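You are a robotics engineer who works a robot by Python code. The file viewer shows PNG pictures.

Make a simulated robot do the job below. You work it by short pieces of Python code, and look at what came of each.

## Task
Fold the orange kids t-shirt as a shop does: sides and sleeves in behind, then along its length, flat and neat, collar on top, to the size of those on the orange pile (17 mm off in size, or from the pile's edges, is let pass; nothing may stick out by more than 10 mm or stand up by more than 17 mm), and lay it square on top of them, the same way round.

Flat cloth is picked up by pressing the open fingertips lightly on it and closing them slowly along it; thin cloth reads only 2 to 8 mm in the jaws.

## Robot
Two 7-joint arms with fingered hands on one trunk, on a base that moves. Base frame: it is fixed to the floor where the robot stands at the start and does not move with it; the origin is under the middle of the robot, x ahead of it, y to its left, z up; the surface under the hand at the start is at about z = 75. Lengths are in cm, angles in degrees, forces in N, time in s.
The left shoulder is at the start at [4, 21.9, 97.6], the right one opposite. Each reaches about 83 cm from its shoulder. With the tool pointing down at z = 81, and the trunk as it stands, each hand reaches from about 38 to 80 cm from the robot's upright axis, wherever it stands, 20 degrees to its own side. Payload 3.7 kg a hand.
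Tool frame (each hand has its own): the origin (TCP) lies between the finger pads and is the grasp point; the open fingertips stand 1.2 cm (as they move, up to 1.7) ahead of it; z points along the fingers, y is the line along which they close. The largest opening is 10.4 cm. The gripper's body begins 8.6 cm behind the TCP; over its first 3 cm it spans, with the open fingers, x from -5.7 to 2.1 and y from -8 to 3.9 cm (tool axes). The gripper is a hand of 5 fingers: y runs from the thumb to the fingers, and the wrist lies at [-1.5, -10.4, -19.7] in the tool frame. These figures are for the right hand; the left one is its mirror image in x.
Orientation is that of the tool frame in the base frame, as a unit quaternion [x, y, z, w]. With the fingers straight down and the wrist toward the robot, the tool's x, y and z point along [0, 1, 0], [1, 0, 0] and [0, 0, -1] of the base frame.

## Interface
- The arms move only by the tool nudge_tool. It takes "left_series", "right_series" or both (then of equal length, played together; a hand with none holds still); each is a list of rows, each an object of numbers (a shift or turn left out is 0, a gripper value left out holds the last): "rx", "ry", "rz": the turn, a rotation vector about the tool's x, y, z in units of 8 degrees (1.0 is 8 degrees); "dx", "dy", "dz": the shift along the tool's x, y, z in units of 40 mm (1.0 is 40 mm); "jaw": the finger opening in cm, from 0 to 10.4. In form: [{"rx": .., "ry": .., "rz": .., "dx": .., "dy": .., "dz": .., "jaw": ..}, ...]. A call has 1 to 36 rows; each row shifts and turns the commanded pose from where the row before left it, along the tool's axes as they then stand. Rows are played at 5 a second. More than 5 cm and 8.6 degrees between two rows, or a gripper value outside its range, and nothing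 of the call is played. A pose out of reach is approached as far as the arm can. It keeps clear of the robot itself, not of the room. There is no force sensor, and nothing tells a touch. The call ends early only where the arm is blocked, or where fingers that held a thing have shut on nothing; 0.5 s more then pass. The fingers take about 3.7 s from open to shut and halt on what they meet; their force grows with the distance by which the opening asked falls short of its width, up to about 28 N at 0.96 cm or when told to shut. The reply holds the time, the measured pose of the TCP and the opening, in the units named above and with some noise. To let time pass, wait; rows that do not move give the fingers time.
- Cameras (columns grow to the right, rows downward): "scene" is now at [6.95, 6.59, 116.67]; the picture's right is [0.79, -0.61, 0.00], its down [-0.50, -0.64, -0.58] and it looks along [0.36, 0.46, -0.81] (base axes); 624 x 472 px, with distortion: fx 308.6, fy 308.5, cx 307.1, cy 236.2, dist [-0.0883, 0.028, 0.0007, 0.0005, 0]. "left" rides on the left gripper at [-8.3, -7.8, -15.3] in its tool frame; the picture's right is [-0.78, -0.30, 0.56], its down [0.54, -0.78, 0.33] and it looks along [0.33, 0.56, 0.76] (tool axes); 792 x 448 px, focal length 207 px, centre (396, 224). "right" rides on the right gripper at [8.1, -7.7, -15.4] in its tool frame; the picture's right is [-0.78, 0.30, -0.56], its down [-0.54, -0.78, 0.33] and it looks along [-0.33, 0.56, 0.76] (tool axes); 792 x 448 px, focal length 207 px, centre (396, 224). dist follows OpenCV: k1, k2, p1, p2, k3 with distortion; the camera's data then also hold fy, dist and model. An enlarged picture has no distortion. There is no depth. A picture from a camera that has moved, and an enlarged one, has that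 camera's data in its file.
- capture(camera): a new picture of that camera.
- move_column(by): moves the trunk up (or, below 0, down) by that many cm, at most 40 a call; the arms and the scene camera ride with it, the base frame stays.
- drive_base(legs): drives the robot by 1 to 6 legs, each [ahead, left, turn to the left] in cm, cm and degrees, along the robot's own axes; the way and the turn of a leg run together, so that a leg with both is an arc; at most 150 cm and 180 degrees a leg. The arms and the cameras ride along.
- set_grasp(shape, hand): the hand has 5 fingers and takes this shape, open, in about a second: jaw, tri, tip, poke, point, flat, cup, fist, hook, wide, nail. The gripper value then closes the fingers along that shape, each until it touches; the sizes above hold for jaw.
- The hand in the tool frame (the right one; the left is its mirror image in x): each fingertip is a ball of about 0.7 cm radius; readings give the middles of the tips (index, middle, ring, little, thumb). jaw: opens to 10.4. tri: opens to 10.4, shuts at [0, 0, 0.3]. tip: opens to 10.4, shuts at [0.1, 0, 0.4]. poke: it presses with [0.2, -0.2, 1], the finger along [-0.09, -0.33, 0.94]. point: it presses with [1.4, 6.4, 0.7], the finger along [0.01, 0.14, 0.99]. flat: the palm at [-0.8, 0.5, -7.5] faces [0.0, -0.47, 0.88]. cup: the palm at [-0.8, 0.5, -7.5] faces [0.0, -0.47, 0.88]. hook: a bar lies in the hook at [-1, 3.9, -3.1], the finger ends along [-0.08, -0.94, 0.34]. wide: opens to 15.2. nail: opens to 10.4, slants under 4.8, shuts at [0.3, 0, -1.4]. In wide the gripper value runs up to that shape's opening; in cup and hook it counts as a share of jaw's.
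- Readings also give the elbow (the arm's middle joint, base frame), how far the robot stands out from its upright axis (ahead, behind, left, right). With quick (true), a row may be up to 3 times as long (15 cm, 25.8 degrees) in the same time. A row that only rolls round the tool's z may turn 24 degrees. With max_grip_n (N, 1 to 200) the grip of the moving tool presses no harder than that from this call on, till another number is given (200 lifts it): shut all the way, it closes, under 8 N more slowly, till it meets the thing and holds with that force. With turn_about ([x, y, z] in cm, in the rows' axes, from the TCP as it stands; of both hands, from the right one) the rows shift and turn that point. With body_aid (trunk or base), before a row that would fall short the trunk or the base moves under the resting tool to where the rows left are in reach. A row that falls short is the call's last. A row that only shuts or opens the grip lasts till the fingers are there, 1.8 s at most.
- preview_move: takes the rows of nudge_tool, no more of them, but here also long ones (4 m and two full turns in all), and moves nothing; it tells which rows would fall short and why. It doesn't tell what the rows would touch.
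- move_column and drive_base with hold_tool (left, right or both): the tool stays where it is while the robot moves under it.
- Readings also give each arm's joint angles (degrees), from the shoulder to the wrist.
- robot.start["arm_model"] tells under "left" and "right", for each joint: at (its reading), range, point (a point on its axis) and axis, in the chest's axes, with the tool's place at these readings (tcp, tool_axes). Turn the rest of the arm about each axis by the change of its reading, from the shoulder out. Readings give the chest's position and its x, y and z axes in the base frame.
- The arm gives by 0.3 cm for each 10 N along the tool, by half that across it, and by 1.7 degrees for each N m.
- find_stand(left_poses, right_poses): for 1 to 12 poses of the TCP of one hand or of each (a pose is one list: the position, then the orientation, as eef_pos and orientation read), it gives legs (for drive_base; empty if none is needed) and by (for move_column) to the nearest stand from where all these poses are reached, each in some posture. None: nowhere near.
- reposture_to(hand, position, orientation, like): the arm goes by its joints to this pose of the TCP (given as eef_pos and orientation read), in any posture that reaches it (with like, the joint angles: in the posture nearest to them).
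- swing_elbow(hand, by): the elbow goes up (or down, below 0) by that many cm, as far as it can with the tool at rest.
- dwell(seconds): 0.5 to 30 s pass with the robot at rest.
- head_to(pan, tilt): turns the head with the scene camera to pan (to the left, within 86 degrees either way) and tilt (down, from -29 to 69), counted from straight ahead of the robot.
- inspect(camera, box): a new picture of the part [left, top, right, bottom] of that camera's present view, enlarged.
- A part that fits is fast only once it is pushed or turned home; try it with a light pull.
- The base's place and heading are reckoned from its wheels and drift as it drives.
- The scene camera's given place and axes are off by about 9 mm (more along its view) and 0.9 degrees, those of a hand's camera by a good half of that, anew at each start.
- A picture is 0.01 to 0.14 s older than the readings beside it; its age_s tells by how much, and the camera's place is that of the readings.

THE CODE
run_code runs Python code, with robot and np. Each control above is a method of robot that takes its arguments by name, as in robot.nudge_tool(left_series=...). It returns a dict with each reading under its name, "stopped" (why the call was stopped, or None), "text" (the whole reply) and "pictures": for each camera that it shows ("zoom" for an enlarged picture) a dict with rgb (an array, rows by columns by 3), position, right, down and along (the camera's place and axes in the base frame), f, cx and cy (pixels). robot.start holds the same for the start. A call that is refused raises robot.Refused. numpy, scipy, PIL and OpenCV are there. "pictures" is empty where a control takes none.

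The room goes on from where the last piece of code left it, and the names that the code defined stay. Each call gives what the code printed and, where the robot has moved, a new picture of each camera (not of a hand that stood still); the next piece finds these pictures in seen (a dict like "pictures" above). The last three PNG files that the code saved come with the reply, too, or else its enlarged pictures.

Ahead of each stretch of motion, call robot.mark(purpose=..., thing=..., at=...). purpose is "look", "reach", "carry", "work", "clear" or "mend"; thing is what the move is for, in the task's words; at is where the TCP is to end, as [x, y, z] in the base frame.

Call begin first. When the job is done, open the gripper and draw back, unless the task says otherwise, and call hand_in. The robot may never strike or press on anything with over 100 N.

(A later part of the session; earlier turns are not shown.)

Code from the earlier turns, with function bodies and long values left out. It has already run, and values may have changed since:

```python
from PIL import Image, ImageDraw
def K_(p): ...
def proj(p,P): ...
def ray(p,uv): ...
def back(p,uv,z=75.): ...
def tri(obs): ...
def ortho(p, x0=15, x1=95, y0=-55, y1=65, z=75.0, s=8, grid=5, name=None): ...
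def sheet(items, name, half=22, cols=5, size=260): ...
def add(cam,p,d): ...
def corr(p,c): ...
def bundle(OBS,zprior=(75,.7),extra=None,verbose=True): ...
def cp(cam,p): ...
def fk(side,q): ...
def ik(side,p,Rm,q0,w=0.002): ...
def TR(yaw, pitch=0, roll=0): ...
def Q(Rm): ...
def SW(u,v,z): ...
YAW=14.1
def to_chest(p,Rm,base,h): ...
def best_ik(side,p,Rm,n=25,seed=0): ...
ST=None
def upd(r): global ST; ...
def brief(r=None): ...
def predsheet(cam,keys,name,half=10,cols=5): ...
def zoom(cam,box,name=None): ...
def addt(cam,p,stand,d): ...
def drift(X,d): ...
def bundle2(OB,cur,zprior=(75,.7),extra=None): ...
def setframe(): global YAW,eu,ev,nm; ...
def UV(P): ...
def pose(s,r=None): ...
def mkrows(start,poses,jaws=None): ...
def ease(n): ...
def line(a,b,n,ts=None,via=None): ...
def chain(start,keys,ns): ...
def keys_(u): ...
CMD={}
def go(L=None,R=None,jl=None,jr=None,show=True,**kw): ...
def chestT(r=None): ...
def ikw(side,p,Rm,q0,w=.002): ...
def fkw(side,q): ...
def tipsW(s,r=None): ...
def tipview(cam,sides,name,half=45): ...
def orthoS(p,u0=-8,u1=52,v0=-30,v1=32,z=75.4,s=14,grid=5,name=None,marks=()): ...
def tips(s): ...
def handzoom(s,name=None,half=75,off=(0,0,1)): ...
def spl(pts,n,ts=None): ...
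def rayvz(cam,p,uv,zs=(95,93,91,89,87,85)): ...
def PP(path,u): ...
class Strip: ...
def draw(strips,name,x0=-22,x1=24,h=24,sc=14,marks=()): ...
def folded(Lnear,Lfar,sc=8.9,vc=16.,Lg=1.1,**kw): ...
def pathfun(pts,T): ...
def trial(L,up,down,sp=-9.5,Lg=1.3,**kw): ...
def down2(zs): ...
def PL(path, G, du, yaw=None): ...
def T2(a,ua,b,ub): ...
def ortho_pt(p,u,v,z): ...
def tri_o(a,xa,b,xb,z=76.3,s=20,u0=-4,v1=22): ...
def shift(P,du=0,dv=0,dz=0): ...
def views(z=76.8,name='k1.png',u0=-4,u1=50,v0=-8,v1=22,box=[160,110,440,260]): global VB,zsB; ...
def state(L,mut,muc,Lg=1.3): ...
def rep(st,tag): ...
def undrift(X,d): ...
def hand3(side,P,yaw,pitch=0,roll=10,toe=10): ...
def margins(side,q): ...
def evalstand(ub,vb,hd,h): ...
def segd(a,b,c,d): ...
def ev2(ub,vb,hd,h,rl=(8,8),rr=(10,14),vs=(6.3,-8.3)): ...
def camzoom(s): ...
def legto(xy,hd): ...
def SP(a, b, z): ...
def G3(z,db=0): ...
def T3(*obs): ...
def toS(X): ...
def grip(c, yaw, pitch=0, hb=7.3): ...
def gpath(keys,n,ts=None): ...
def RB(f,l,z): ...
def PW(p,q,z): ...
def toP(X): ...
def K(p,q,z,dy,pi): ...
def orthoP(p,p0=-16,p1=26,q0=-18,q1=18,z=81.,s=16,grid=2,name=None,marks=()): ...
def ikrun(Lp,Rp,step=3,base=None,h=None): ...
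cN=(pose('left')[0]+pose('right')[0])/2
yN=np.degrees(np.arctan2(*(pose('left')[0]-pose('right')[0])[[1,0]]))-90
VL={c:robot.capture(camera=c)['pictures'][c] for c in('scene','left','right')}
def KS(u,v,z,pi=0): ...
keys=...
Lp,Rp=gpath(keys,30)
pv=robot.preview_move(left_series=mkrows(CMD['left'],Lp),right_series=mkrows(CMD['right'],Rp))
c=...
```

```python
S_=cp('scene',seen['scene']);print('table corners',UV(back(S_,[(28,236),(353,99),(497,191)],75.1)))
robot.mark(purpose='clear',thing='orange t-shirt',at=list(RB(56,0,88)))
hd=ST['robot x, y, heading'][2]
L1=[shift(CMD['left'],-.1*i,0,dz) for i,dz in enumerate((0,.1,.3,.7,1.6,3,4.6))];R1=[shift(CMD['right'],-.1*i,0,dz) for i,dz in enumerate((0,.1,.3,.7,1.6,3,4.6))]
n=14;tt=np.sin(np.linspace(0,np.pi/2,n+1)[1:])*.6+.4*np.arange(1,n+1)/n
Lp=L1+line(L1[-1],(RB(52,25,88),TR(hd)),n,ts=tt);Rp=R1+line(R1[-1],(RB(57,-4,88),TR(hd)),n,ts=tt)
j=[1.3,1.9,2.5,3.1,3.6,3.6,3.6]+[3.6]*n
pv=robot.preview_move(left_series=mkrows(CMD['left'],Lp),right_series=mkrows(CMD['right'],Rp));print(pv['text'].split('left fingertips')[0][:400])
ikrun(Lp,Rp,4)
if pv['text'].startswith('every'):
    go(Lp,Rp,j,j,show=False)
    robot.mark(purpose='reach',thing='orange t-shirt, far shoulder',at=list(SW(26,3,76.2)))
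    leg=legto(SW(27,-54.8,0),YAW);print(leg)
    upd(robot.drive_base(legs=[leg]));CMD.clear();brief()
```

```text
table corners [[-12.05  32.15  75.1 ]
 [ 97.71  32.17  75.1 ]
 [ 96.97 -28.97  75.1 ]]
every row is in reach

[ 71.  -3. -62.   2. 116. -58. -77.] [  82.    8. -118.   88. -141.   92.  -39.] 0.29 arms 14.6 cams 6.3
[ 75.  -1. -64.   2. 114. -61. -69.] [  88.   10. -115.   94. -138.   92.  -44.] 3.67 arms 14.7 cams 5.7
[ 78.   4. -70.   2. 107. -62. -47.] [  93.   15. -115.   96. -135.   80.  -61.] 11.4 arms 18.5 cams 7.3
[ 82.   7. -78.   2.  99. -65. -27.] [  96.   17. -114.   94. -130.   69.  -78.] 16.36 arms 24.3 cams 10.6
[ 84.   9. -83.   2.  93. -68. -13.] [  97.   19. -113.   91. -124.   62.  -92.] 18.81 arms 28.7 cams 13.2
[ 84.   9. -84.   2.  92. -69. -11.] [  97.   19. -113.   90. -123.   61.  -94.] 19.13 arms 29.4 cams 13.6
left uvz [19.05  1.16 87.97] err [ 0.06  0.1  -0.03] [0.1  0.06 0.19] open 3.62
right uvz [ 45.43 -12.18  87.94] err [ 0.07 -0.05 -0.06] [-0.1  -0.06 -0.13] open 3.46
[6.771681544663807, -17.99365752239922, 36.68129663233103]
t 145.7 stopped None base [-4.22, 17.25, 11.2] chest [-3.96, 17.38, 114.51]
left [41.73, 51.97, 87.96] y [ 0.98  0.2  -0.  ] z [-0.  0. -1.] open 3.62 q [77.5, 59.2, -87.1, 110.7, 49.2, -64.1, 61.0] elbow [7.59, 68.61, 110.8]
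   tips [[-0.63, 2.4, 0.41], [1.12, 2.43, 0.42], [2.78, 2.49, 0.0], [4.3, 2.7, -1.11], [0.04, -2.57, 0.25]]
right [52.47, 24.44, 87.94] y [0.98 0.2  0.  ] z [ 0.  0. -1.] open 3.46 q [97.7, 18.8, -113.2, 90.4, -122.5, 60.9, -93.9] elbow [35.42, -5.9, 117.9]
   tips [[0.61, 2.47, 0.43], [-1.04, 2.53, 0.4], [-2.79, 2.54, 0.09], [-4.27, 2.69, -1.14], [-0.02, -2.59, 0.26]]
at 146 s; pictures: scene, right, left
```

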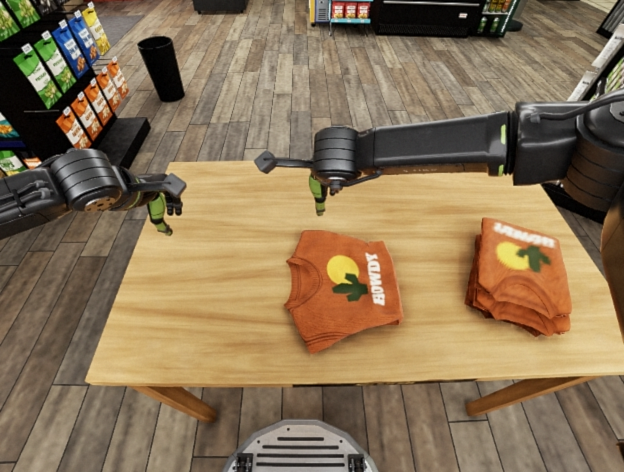

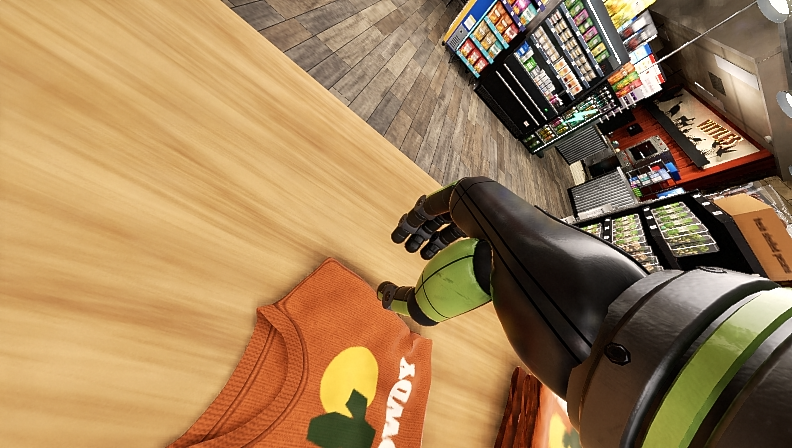

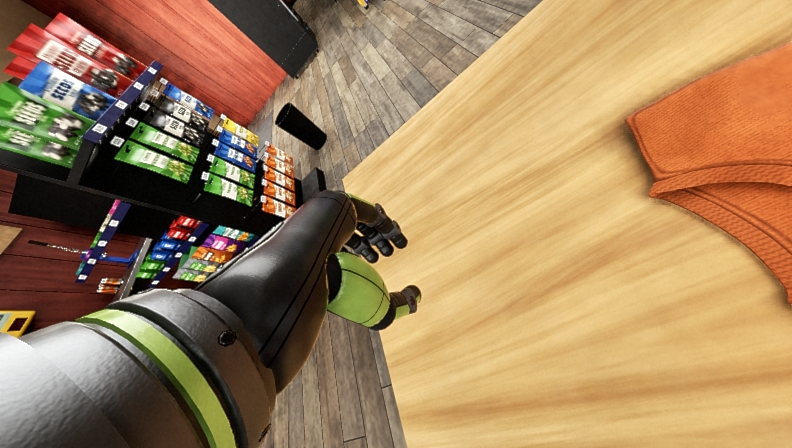

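```python
VB={c:robot.capture(camera=c)['pictures'][c] for c in('scene','left','right')}
Image.fromarray(VB['scene']['rgb']).resize((1248,944),Image.BICUBIC).save('k1.png')
Image.fromarray(np.vstack([VB['left']['rgb'],VB['right']['rgb']])).save('k2.png')
orthoS(cp('scene',VB['scene']),-15,100,-35,35,z=75.3,s=11,grid=5,name='k3.png');
print(ST)
```

```text
{'stopped': None, 'text': 'time: 145.7\nleft_eef_pos: [41.73, 51.97, 87.96]\nleft_orientation: [0.632, 0.775, 0.0, -0.001]\nleft_opening: 3.62\nleft_shape: jaw\nleft_fingertips: [[-0.63, 2.4, 0.41], [1.12, 2.43, 0.42], [2.78, 2.49, 0.0], [4.3, 2.7, -1.11], [0.04, -2.57, 0.25]]\nleft_joint angles: [77.5, 59.2, -87.1, 110.7, 49.2, -64.1, 61.0]\nleft_elbow: [7.59, 68.61, 110.8]\nright_eef_pos: [52.47, 24.44, 87.94]\nright_orientation: [0.634, 0.773, 0.0, 0.0]\nright_opening: 3.46\nright_shape: jaw\nright_fingertips: [[0.61, 2.47, 0.43], [-1.04, 2.53, 0.4], [-2.79, 2.54, 0.09], [-4.27, 2.69, -1.14], [-0.02, -2.59, 0.26]]\nright_joint angles: [97.7, 18.8, -113.2, 90.4, -122.5, 60.9, -93.9]\nright_elbow: [35.42, -5.9, 117.9]\ntrunk travel left (down, up): [-38.3, 8.9]\nrobot x, y, heading: [-4.22, 17.25, 11.2]\nstands out: [63.0, 35.0, 55.0, 37.0]\nchest position: [-3.96, 17.38, 114.51]\nchest axes: [[0.9809, 0.1943, -0.0028], [-0.1943, 0.9809, -0.0008], [0.0025, 0.0013, 1.0]]\nhead pan, tilt: [0.0, 52.0]', 'time': 145.7, 'left_eef_pos': [41.73, 51.97, 87.96], 'left_orientation': [0.632, 0.775, 0.0, -0.001], 'left_opening': 3.62, 'left_shape': 'jaw', 'left_fingertips': [[-0.63, 2.4, 0.41], [1.12, 2.43, 0.42], [2.78, 2.49, 0.0], [4.3, 2.7, -1.11], [0.04, -2.57, 0.25]], 'left_joint angles': [77.5, 59.2, -87.1, 110.7, 49.2, -64.1, 61.0], 'left_elbow': [7.59, 68.61, 110.8], 'right_eef_pos': [52.47, 24.44, 87.94], 'right_orientation':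 [0.634, 0.773, 0.0, 0.0], 'right_opening': 3.46, 'right_shape': 'jaw', 'right_fingertips': [[0.61, 2.47, 0.43], [-1.04, 2.53, 0.4], [-2.79, 2.54, 0.09], [-4.27, 2.69, -1.14], [-0.02, -2.59, 0.26]], 'right_joint angles': [97.7, 18.8, -113.2, 90.4, -122.5, 60.9, -93.9], 'right_elbow': [35.42, -5.9, 117.9], 'trunk travel left (down, up)': [-38.3, 8.9], 'robot x, y, heading': [-4.22, 17.25, 11.2], 'stands out': [63.0, 35.0, 55.0, 37.0], 'chest position': [-3.96, 17.38, 114.51], 'chest axes': [[0.9809, 0.1943, -0.0028], [-0.1943, 0.9809, -0.0008], [0.0025, 0.0013, 1.0]], 'head pan, tilt': [0.0, 52.0], 'pictures': {}}
at 146 s; pictures: k1.png, k2.png, k3.png
```

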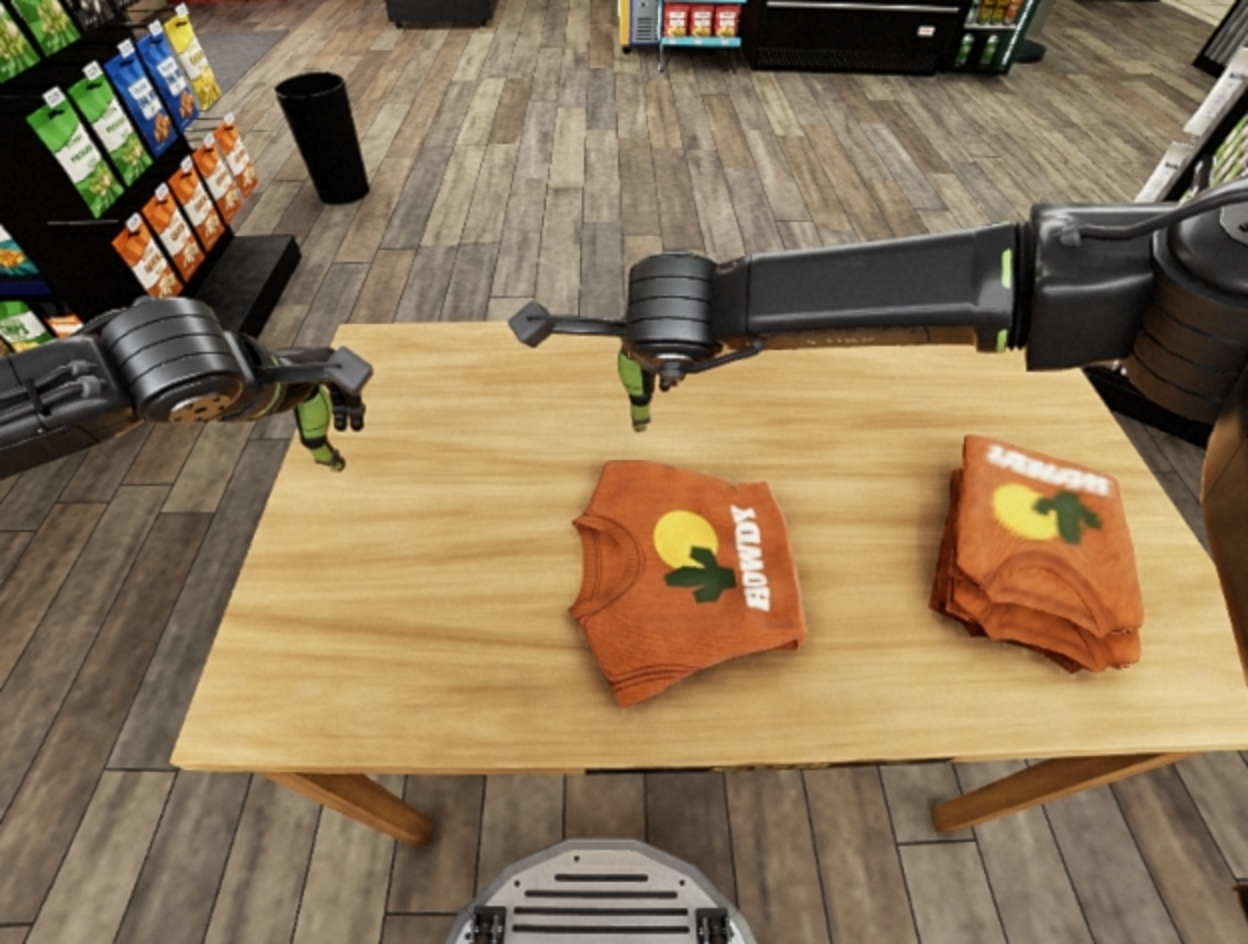

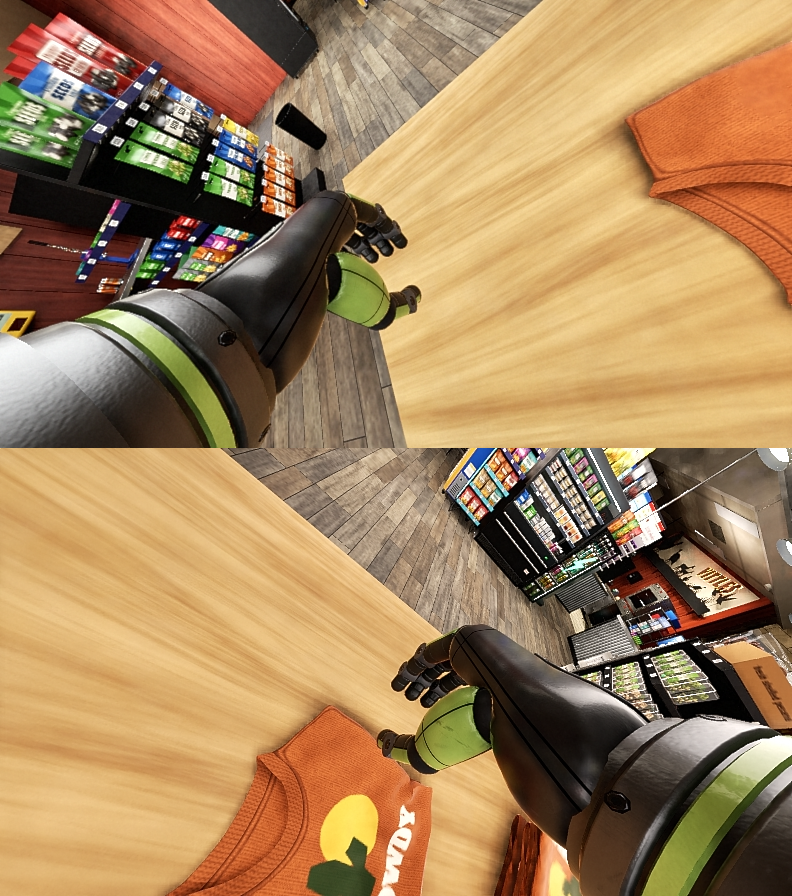

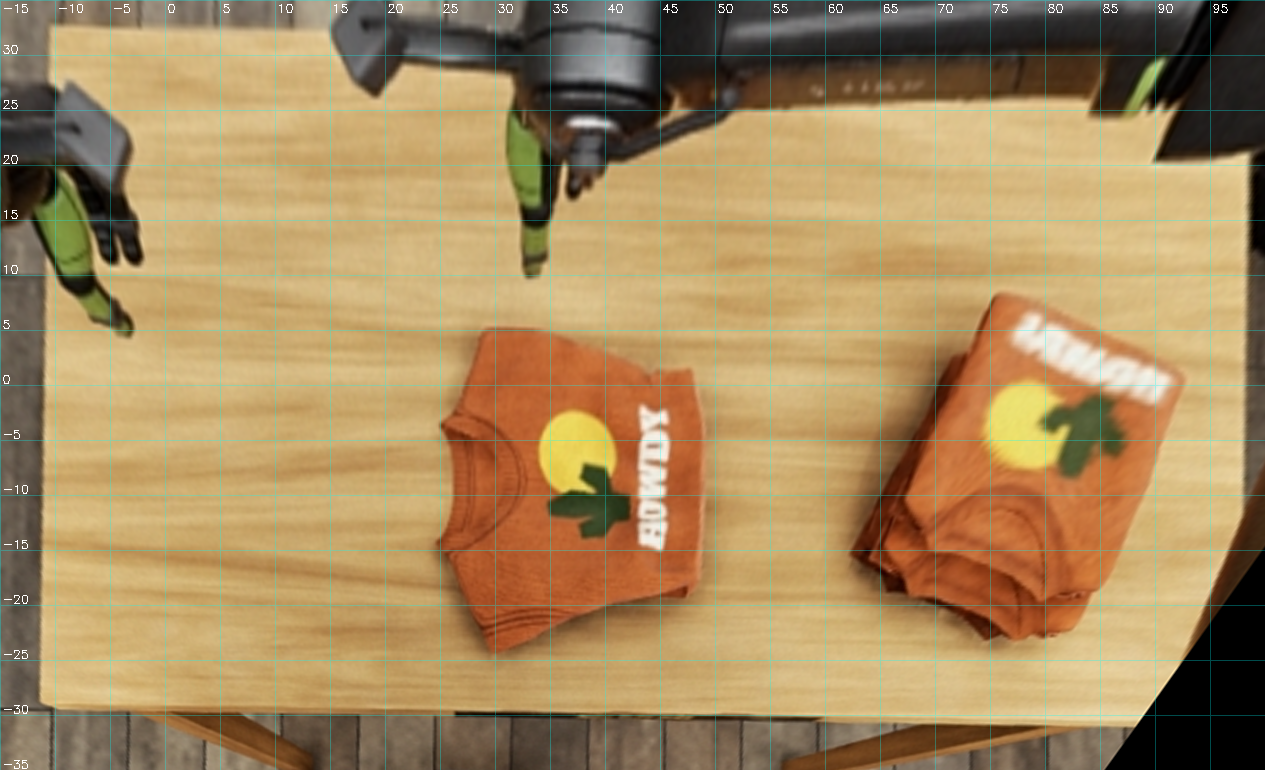

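```python
import time
zs=zoom('scene',[270,215,420,365],'k1.png')
zr=zoom('right',[200,230,470,448],'k2.png')
zl=zoom('left',[590,20,792,330],'k3.png')
print(zs['rgb'].shape,zr['rgb'].shape,zl['rgb'].shape)
```

```text
(471, 624, 3) (448, 792, 3) (448, 792, 3)
at 146 s; pictures: k1.png, k2.png, k3.png
```

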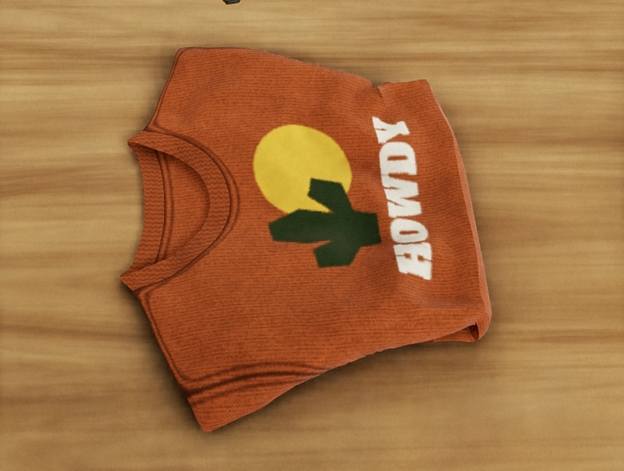

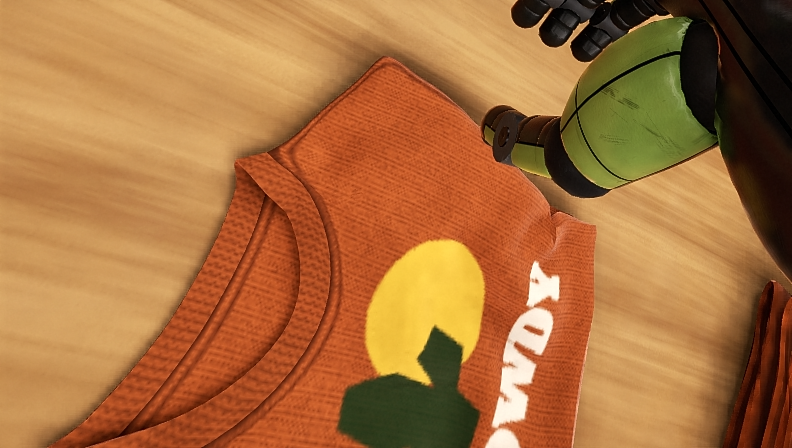

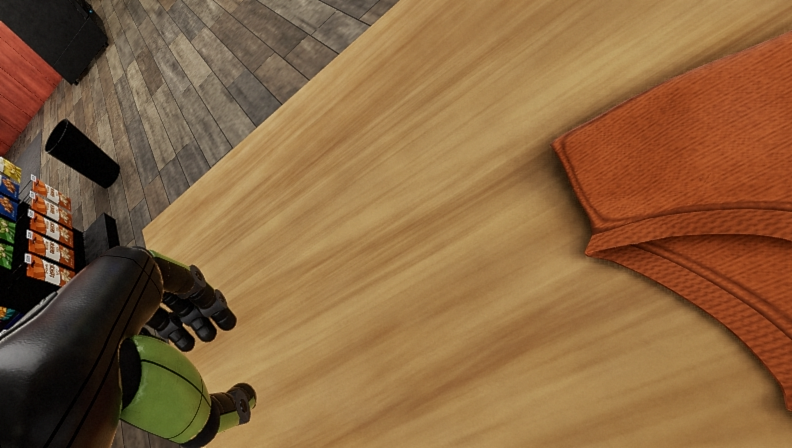

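```python
S_,R_,L_=cp('scene',zs),cp('right',zr),cp('left',zl)
print('far corner',T2(S_,(181,48),R_,(385,56)),T2(R_,(385,56),L_,(553,142)),T2(S_,(181,48),L_,(553,142)))
print('far neck',T2(S_,(128,141),R_,(235,163)),T2(R_,(235,163),L_,(585,253)),T2(S_,(128,141),L_,(585,253)))
print('fold far',T2(S_,(427,80),R_,(596,225)))
print('Y',T2(S_,(373,117),R_,(534,261)))
print('sun top',T2(S_,(292,124),R_,(443,239)))
print('cactus tip',T2(S_,(311,179),R_,(436,325)))
orthoS(S_,18,52,-28,8,z=77.,s=24,grid=2,name='k1.png');
orthoS(R_,18,52,-16,8,z=77.,s=24,grid=2,name='k2.png');
```

```text
far corner (array([29.02,  4.11, 76.27]), np.float64(3.0)) (array([28.62,  3.49, 77.56]), np.float64(1.4)) (array([29.17,  3.8 , 76.76]), np.float64(0.2))
far neck (array([24.92, -3.88, 75.6 ]), np.float64(4.7)) (array([24.69, -3.97, 76.34]), np.float64(0.7)) (array([25.11, -3.83, 75.53]), np.float64(0.3))
fold far (array([47.26, -0.22, 77.13]), np.float64(2.5))
Y (array([42.67, -3.53, 77.22]), np.float64(3.6))
sun top (array([36.59, -3.93, 76.99]), np.float64(7.9))
cactus tip (array([37.85, -7.86, 76.2 ]), np.float64(2.8))
at 146 s; pictures: k1.png, k2.png
```

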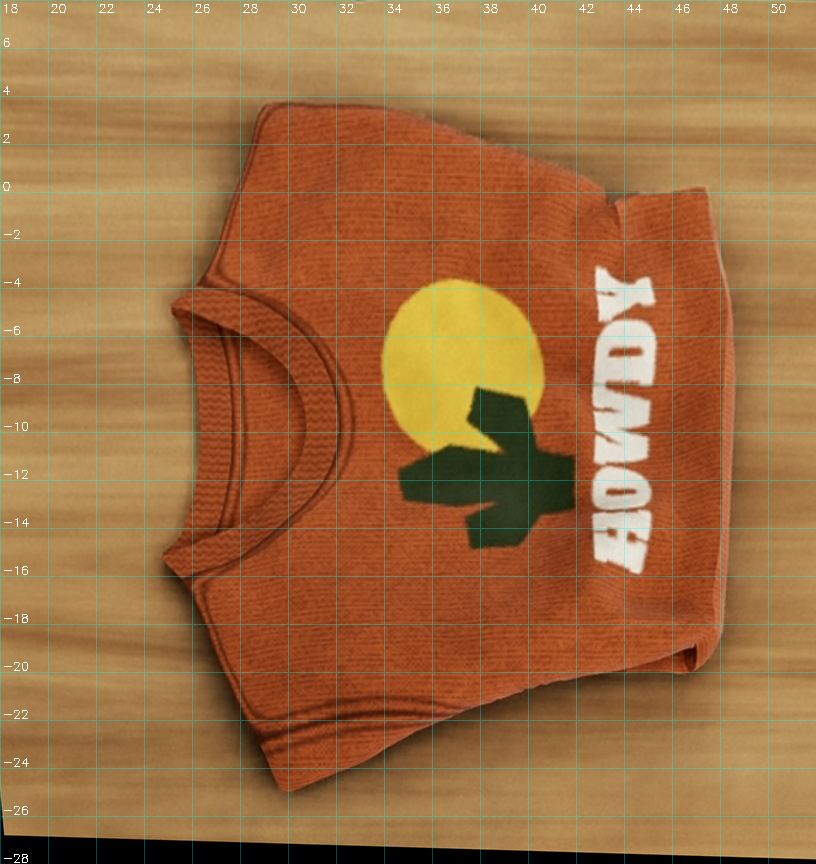

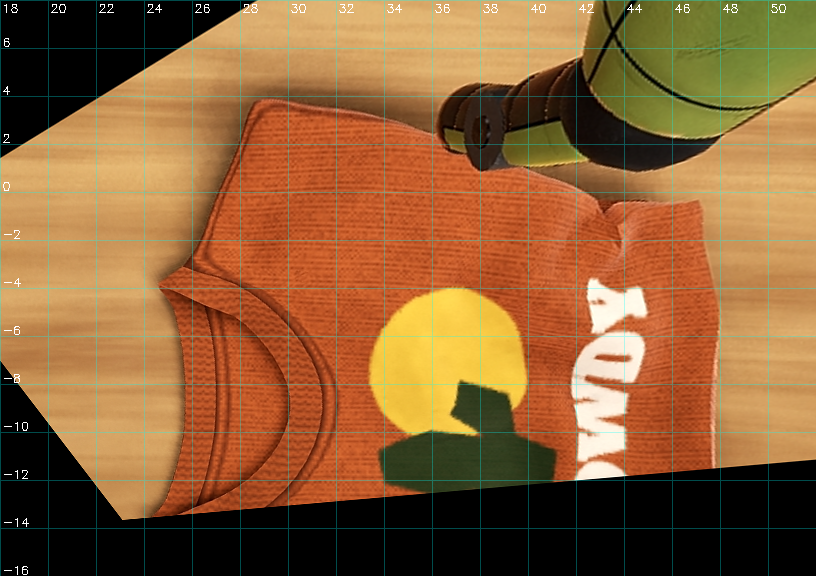

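```python
RN=TR(YAW-1)
CMD.clear()
a=pose('right');b=(SW(30.8,3.0,76.05),RN)
print(UV(a[0]),UV(pose('left')[0]))
m=(SW(30.8,3.0,77.6),RN)
Rp=line(a,m,6,via=SW(30.8,3.0,84))+line(m,b,3,ts=[.5,.85,1])
print(robot.preview_move(right_series=mkrows(a,Rp))['text'][:400])
robot.mark(purpose='mend',thing='orange kids t-shirt (far shoulder, side folds sprang open)',at=list(b[0]))
go(R=Rp,jr=[3.5]*len(Rp))
print(UV(tipsW('right')))
handzoom('right','k1.png');
```

```text
[32.28  2.2  87.94] [ 3.04 -2.09 87.96]
every row is in reach
right fingertips at the last pose, as now bent (base frame): [[55.2, 27.2, 75.6], [55.6, 25.5, 75.6], [55.9, 23.9, 75.9], [56.4, 22.5, 77.2], [50.3, 25.6, 75.7]]
t 147.8 stopped None base [-4.21, 17.24, 11.2] chest [-4.16, 17.36, 114.52]
left [41.65, 52.01, 88.01] y [0.98 0.2  0.  ] z [-0.  0. -1.] open 3.62 q [77.5, 59.1, -87.2, 110.5, 49.2, -64.0, 61.0] elbow [7.59, 68.61, 110.8]
   tips [[-0.63, 2.4, 0.41], [1.12, 2.43, 0.42], [2.78, 2.49, 0.0], [4.3, 2.7, -1.11], [0.04, -2.57, 0.25]]
right [52.93, 26.17, 76.59] y [ 0.98  0.2  -0.  ] z [-0. -0. -1.] open 3.59 q [84.2, 11.9, -117.0, 76.8, -132.4, 53.0, -90.1] elbow [35.4, -2.09, 110.5]
   tips [[0.62, 2.3, 0.43], [-1.04, 2.53, 0.4], [-2.79, 2.54, 0.09], [-4.27, 2.69, -1.14], [-0.15, -2.5, 0.33]]
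right uvz [30.69  3.03 76.59] err [0.01 0.11 0.54] [-0.18  0.14 -0.21] open 3.59
[[30.12  5.34 76.15]
 [31.79  5.54 76.18]
 [33.54  5.51 76.5 ]
 [35.02  5.64 77.73]
 [30.79  0.53 76.27]]
at 148 s; pictures: scene, right, k1.png
```

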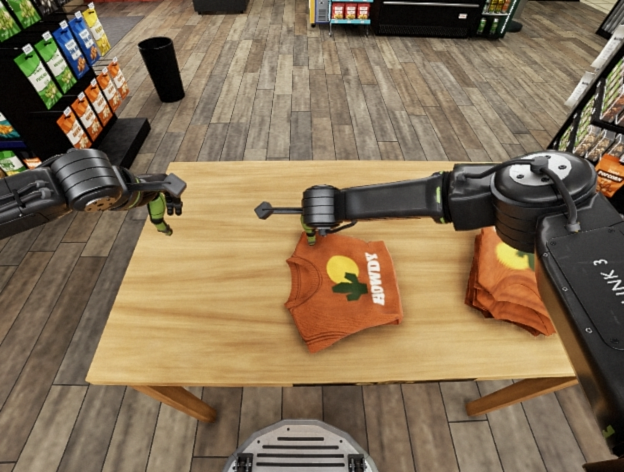

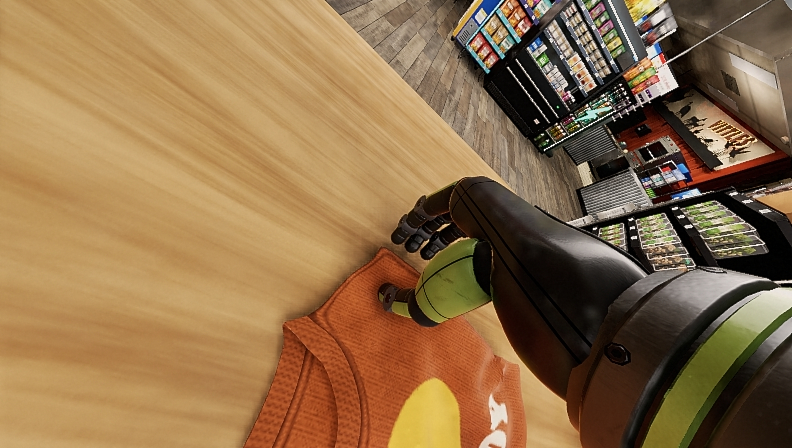

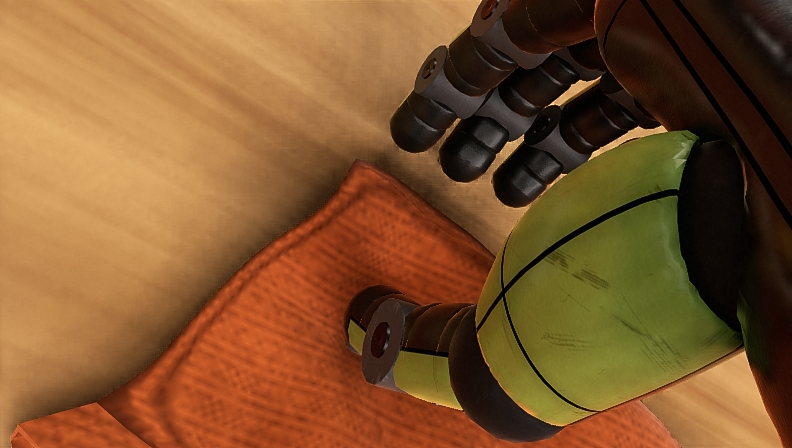

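```python
b=(SW(30.8,3.2,76.25),RN)
js=[3.1,2.7,2.3,1.9,1.5,1.1,0,0,0]
go(R=[b]*len(js),jr=js,show=False)
handzoom('right','k1.png')
robot.mark(purpose='mend',thing='orange kids t-shirt (peel the collar half off the hem)',at=list(SW(48,-1,93)))
A0=b;A1=(SW(48,-1,93),RN)
Rp=line(A0,A1,3,ts=[.04,.12,.22],via=SW(36,2,85.5))
go(R=Rp,jr=[0]*3)
handzoom('right','k2.png',half=110);
zl=zoom('left',[590,20,792,330],'k3.png')
```

```text
right uvz [30.78  3.18 76.36] err [-0.03  0.02  0.11] [-0.06 -0.25  0.2 ] open 0.51
t 151.9 stopped None base [-4.21, 17.24, 11.2] chest [-3.97, 17.41, 114.5]
left [41.71, 52.04, 87.95] y [ 0.98  0.2  -0.  ] z [-0.  0. -1.] open 3.62 q [77.5, 59.2, -87.1, 110.7, 49.2, -64.0, 61.0] elbow [7.5, 68.6, 110.8]
   tips [[-0.63, 2.4, 0.41], [1.12, 2.43, 0.42], [2.78, 2.49, 0.0], [4.3, 2.7, -1.11], [0.04, -2.57, 0.25]]
right [53.07, 23.43, 80.23] y [0.98 0.21 0.  ] z [ 0. -0. -1.] open 0.19 q [89.3, 18.2, -116.6, 85.5, -131.4, 54.7, -90.9] elbow [35.59, -5.6, 113.29]
   tips [[0.64, 0.97, 0.38], [-1.34, 0.77, 0.31], [-2.73, 0.25, 0.02], [-4.29, 0.38, -1.17], [-0.13, -0.15, 0.01]]
right uvz [33.39  2.55 80.23] err [-0.04  0.01 -0.01] [-0.06 -0.25  0.36] open 0.19
at 152 s; pictures: scene, right, k1.png, k2.png, k3.png
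```

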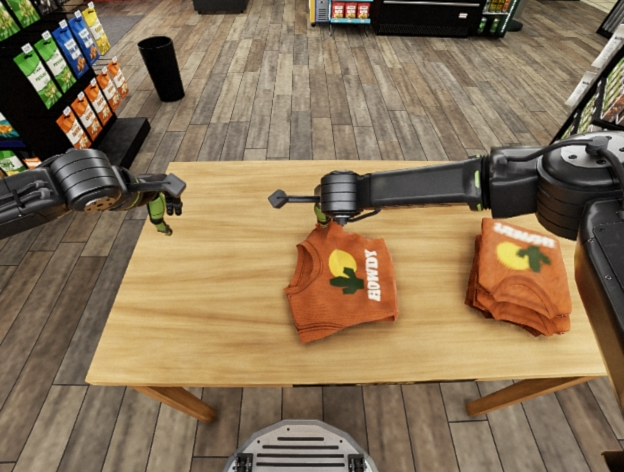

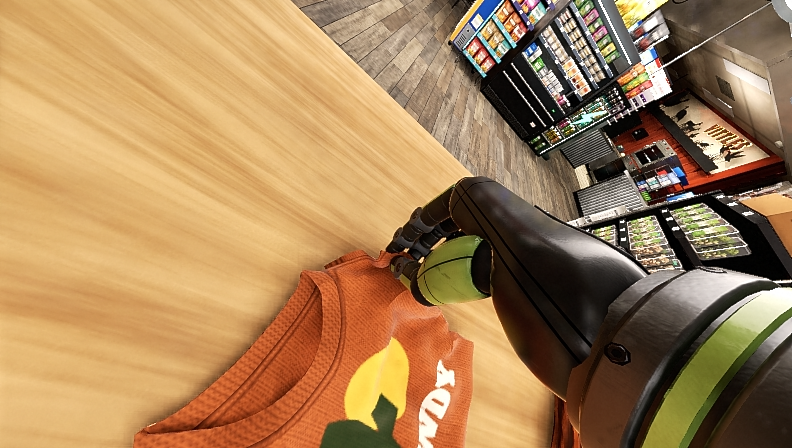

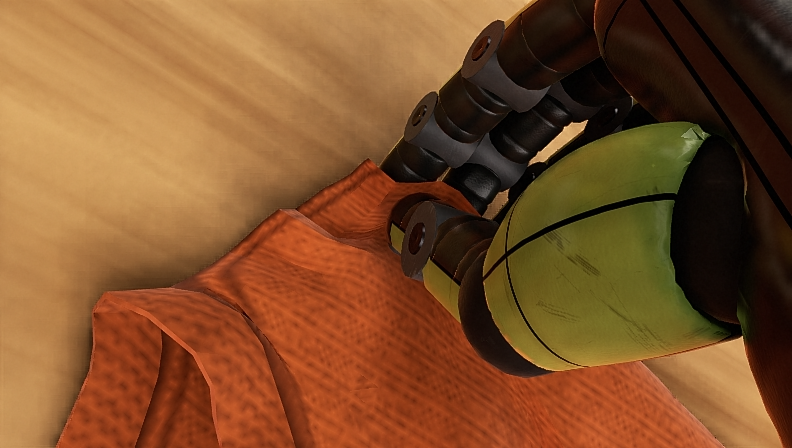

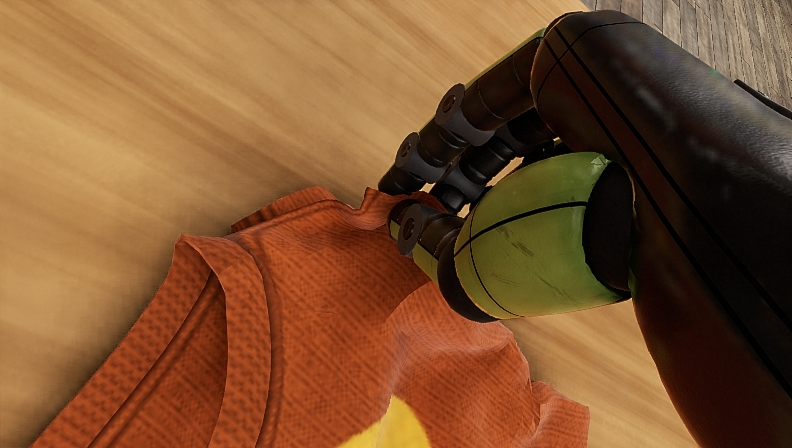

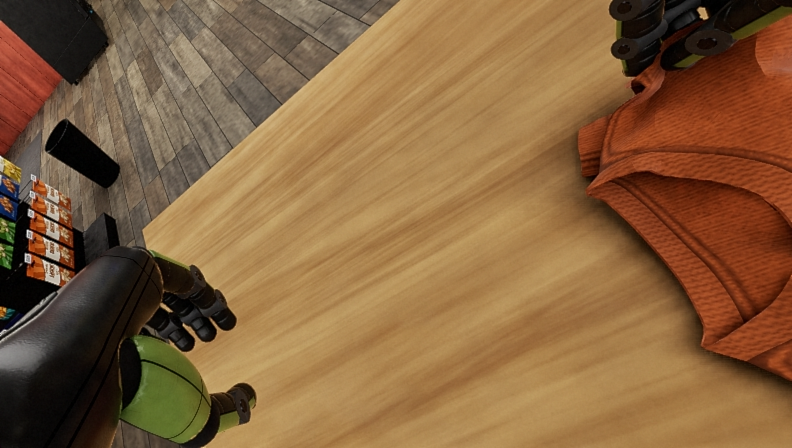

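```python
print(UV(back(cp('left',zl),np.array([[578,127],[585,176]],float),76.)))
n=10
Rp=line(A0,A1,n,ts=.22+.78*ease(n),via=SW(36,2,85.5))
a=pose('left');b=(SW(28.5,0,83),RN)
Lp=line(a,b,n,via=SW(18,-1,88))
print(robot.preview_move(left_series=mkrows(a,Lp),right_series=mkrows(CMD['right'],Rp))['text'][:300])
ikrun(Lp,Rp)
```

```text
[[31.16  4.08 76.  ]
 [28.64  0.59 76.  ]]
every row is in reach
left fingertips at the last pose, as now bent (base frame): [[51.9, 27.5, 82.6], [51.7, 29.2, 82.6], [51.3, 30.8, 83.0], [51.2, 32.3, 84.2], [46.9, 27.0, 82.7]]
right fingertips at the last pose, as now bent (base frame): [[53.7, 9.2, 92.6], [53.9, 7.3, 92.7], [53.7, 5.9, 93.0]
[ 77.  48. -87. 109.  46. -70.  69.] [  94.   24. -116.   92. -129.   56.  -93.] 0.0 arms 26.5 cams 11.3
[ 76.  31. -89. 101.  41. -76.  77.] [ 101.   35. -116.  101. -124.   57.  -99.] 0.0 arms 21.7 cams 6.0
[ 74.  18. -90.  91.  38. -77.  80.] [ 107.   45. -117.  106. -119.   56. -107.] 0.0 arms 20.6 cams 9.5
[ 74.  16. -90.  88.  38. -76.  80.] [ 108.   46. -117.  107. -118.   56. -108.] 0.0 arms 20.6 cams 10.6
at 152 s; pictures: scene
```

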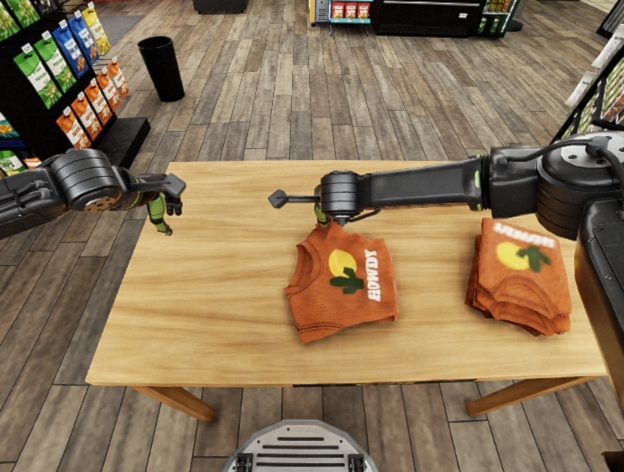

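```python
n=11
Rp=line(A0,A1,n,ts=np.minimum(1,.22+.78*np.r_[ease(n-1),1]),via=SW(36,2,85.5))
a=pose('left');b=(SW(27,1,81.5),RN)
Lp=line(a,b,n,ts=ease(n)**1.5,via=SW(14,-1,83))
ikrun(Lp,Rp,step=2)
robot.mark(purpose='mend',thing='orange kids t-shirt (peel shoulder, reach the hem corner)',at=list(b[0]))
go(L=Lp,R=Rp,jl=list(np.linspace(3.6,4.4,n).round(1)),jr=[0]*n)
zl=handzoom('left','k1.png',half=110)
zs=zoom('scene',[250,190,450,360],'k2.png')
```

```text
[ 77.  58. -87. 110.  48. -64.  62.] [  92.   21. -116.   89. -130.   56.  -92.] 0.0 arms 31.5 cams 16.3
[ 76.  53. -88. 109.  45. -66.  66.] [  96.   27. -116.   95. -127.   56.  -94.] 0.0 arms 30.9 cams 14.9
[ 74.  43. -89. 106.  41. -69.  72.] [ 101.   35. -116.  101. -124.   57.  -99.] 0.0 arms 29.4 cams 13.6
[ 73.  31. -90.  98.  38. -72.  76.] [ 105.   42. -117.  105. -121.   57. -104.] 0.0 arms 27.1 cams 13.1
[ 72.  21. -90.  90.  37. -74.  78.] [ 108.   46. -117.  107. -118.   56. -108.] 0.0 arms 24.0 cams 13.1
[ 72.  17. -90.  87.  37. -74.  79.] [ 108.   46. -117.  107. -118.   56. -108.] 0.0 arms 22.2 cams 12.6
t 155.2 stopped None base [-4.21, 17.24, 11.2] chest [-3.92, 17.15, 114.43]
left [50.2, 29.13, 81.46] y [ 0.98  0.21 -0.  ] z [-0.  0. -1.] open 4.43 q [72.5, 16.8, -90.3, 86.3, 37.1, -74.0, 78.6] elbow [22.88, 52.3, 105.2]
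   tips [[-0.58, 2.88, 0.39], [1.03, 2.98, 0.43], [2.61, 2.94, -0.06], [4.36, 3.07, -1.18], [0.14, -2.98, 0.39]]
right [52.81, 8.39, 92.95] y [ 0.98  0.21 -0.  ] z [-0. -0. -1.] open 0.05 q [108.6, 46.3, -117.5, 107.0, -118.2, 56.3, -108.2] elbow [30.0, -20.51, 121.02]
   tips [[0.56, 0.8, 0.52], [-1.31, 0.8, 0.36], [-2.66, 0.22, 0.02], [-4.29, 0.38, -1.17], [-0.13, -0.15, 0.01]]
right uvz [47.99 -1.08 92.95] err [-0.08 -0.01 -0.05] [-0.09  0.07  0.04] open 0.05
left uvz [27.2   1.04 81.46] err [ 0.08 -0.18 -0.04] [0.22 0.27 0.11] open 4.43
at 155 s; pictures: scene, right, left, k1.png, k2.png
```

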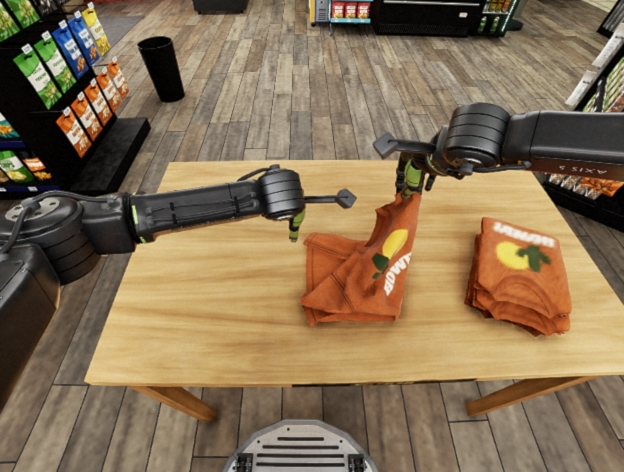

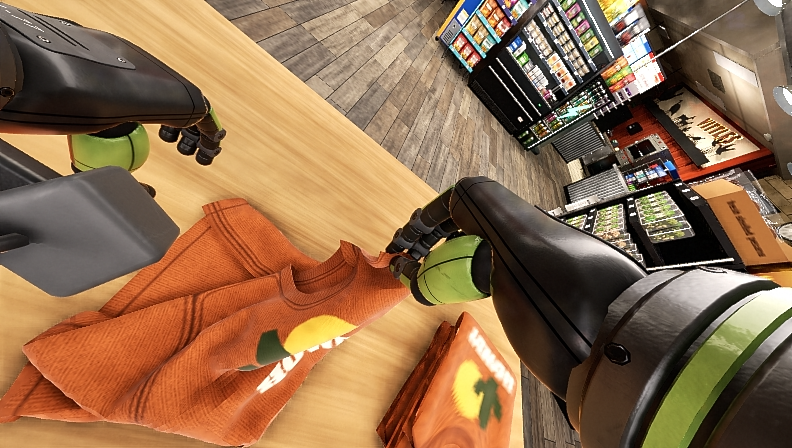

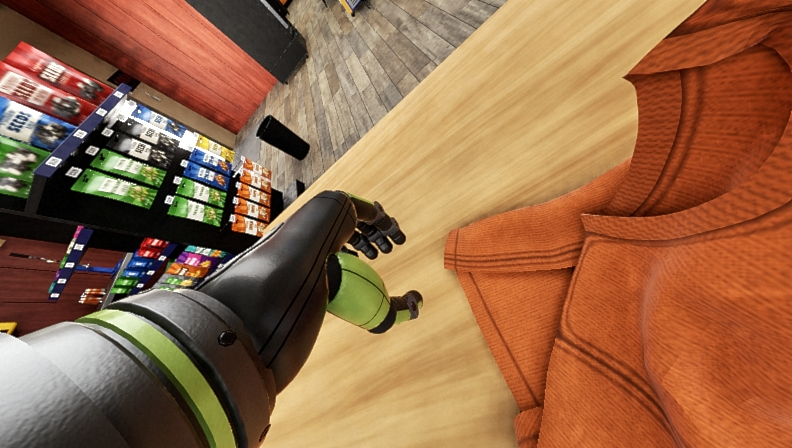

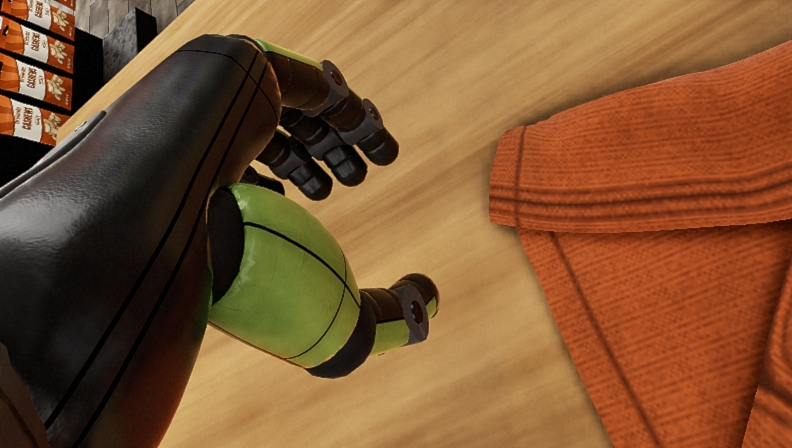

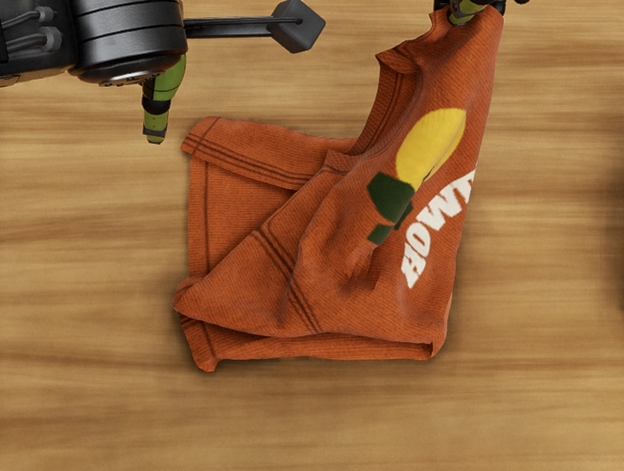

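```python
S_,L_=cp('scene',zs),cp('left',zl);R_=cp('right',seen['right'])
print('fold corner',T2(S_,(200,119),L_,(503,134)),T2(R_,(222,200),L_,(503,134)))
print('flap corner',T2(S_,(180,147),L_,(489,221)),T2(R_,(203,206),L_,(489,221)))
orthoS(L_,22,44,-10,10,z=76.2,s=30,grid=2,name='k1.png');
orthoS(S_,22,52,-22,10,z=76.2,s=24,grid=2,name='k2.png');
```

```text
fold corner (array([31.17,  5.52, 73.22]), np.float64(3.8)) (array([33.87, -1.65, 88.13]), np.float64(2.7))
flap corner (array([29.09,  1.07, 75.17]), np.float64(0.2)) (array([29.92,  0.2 , 78.23]), np.float64(2.5))
at 155 s; pictures: k1.png, k2.png
```

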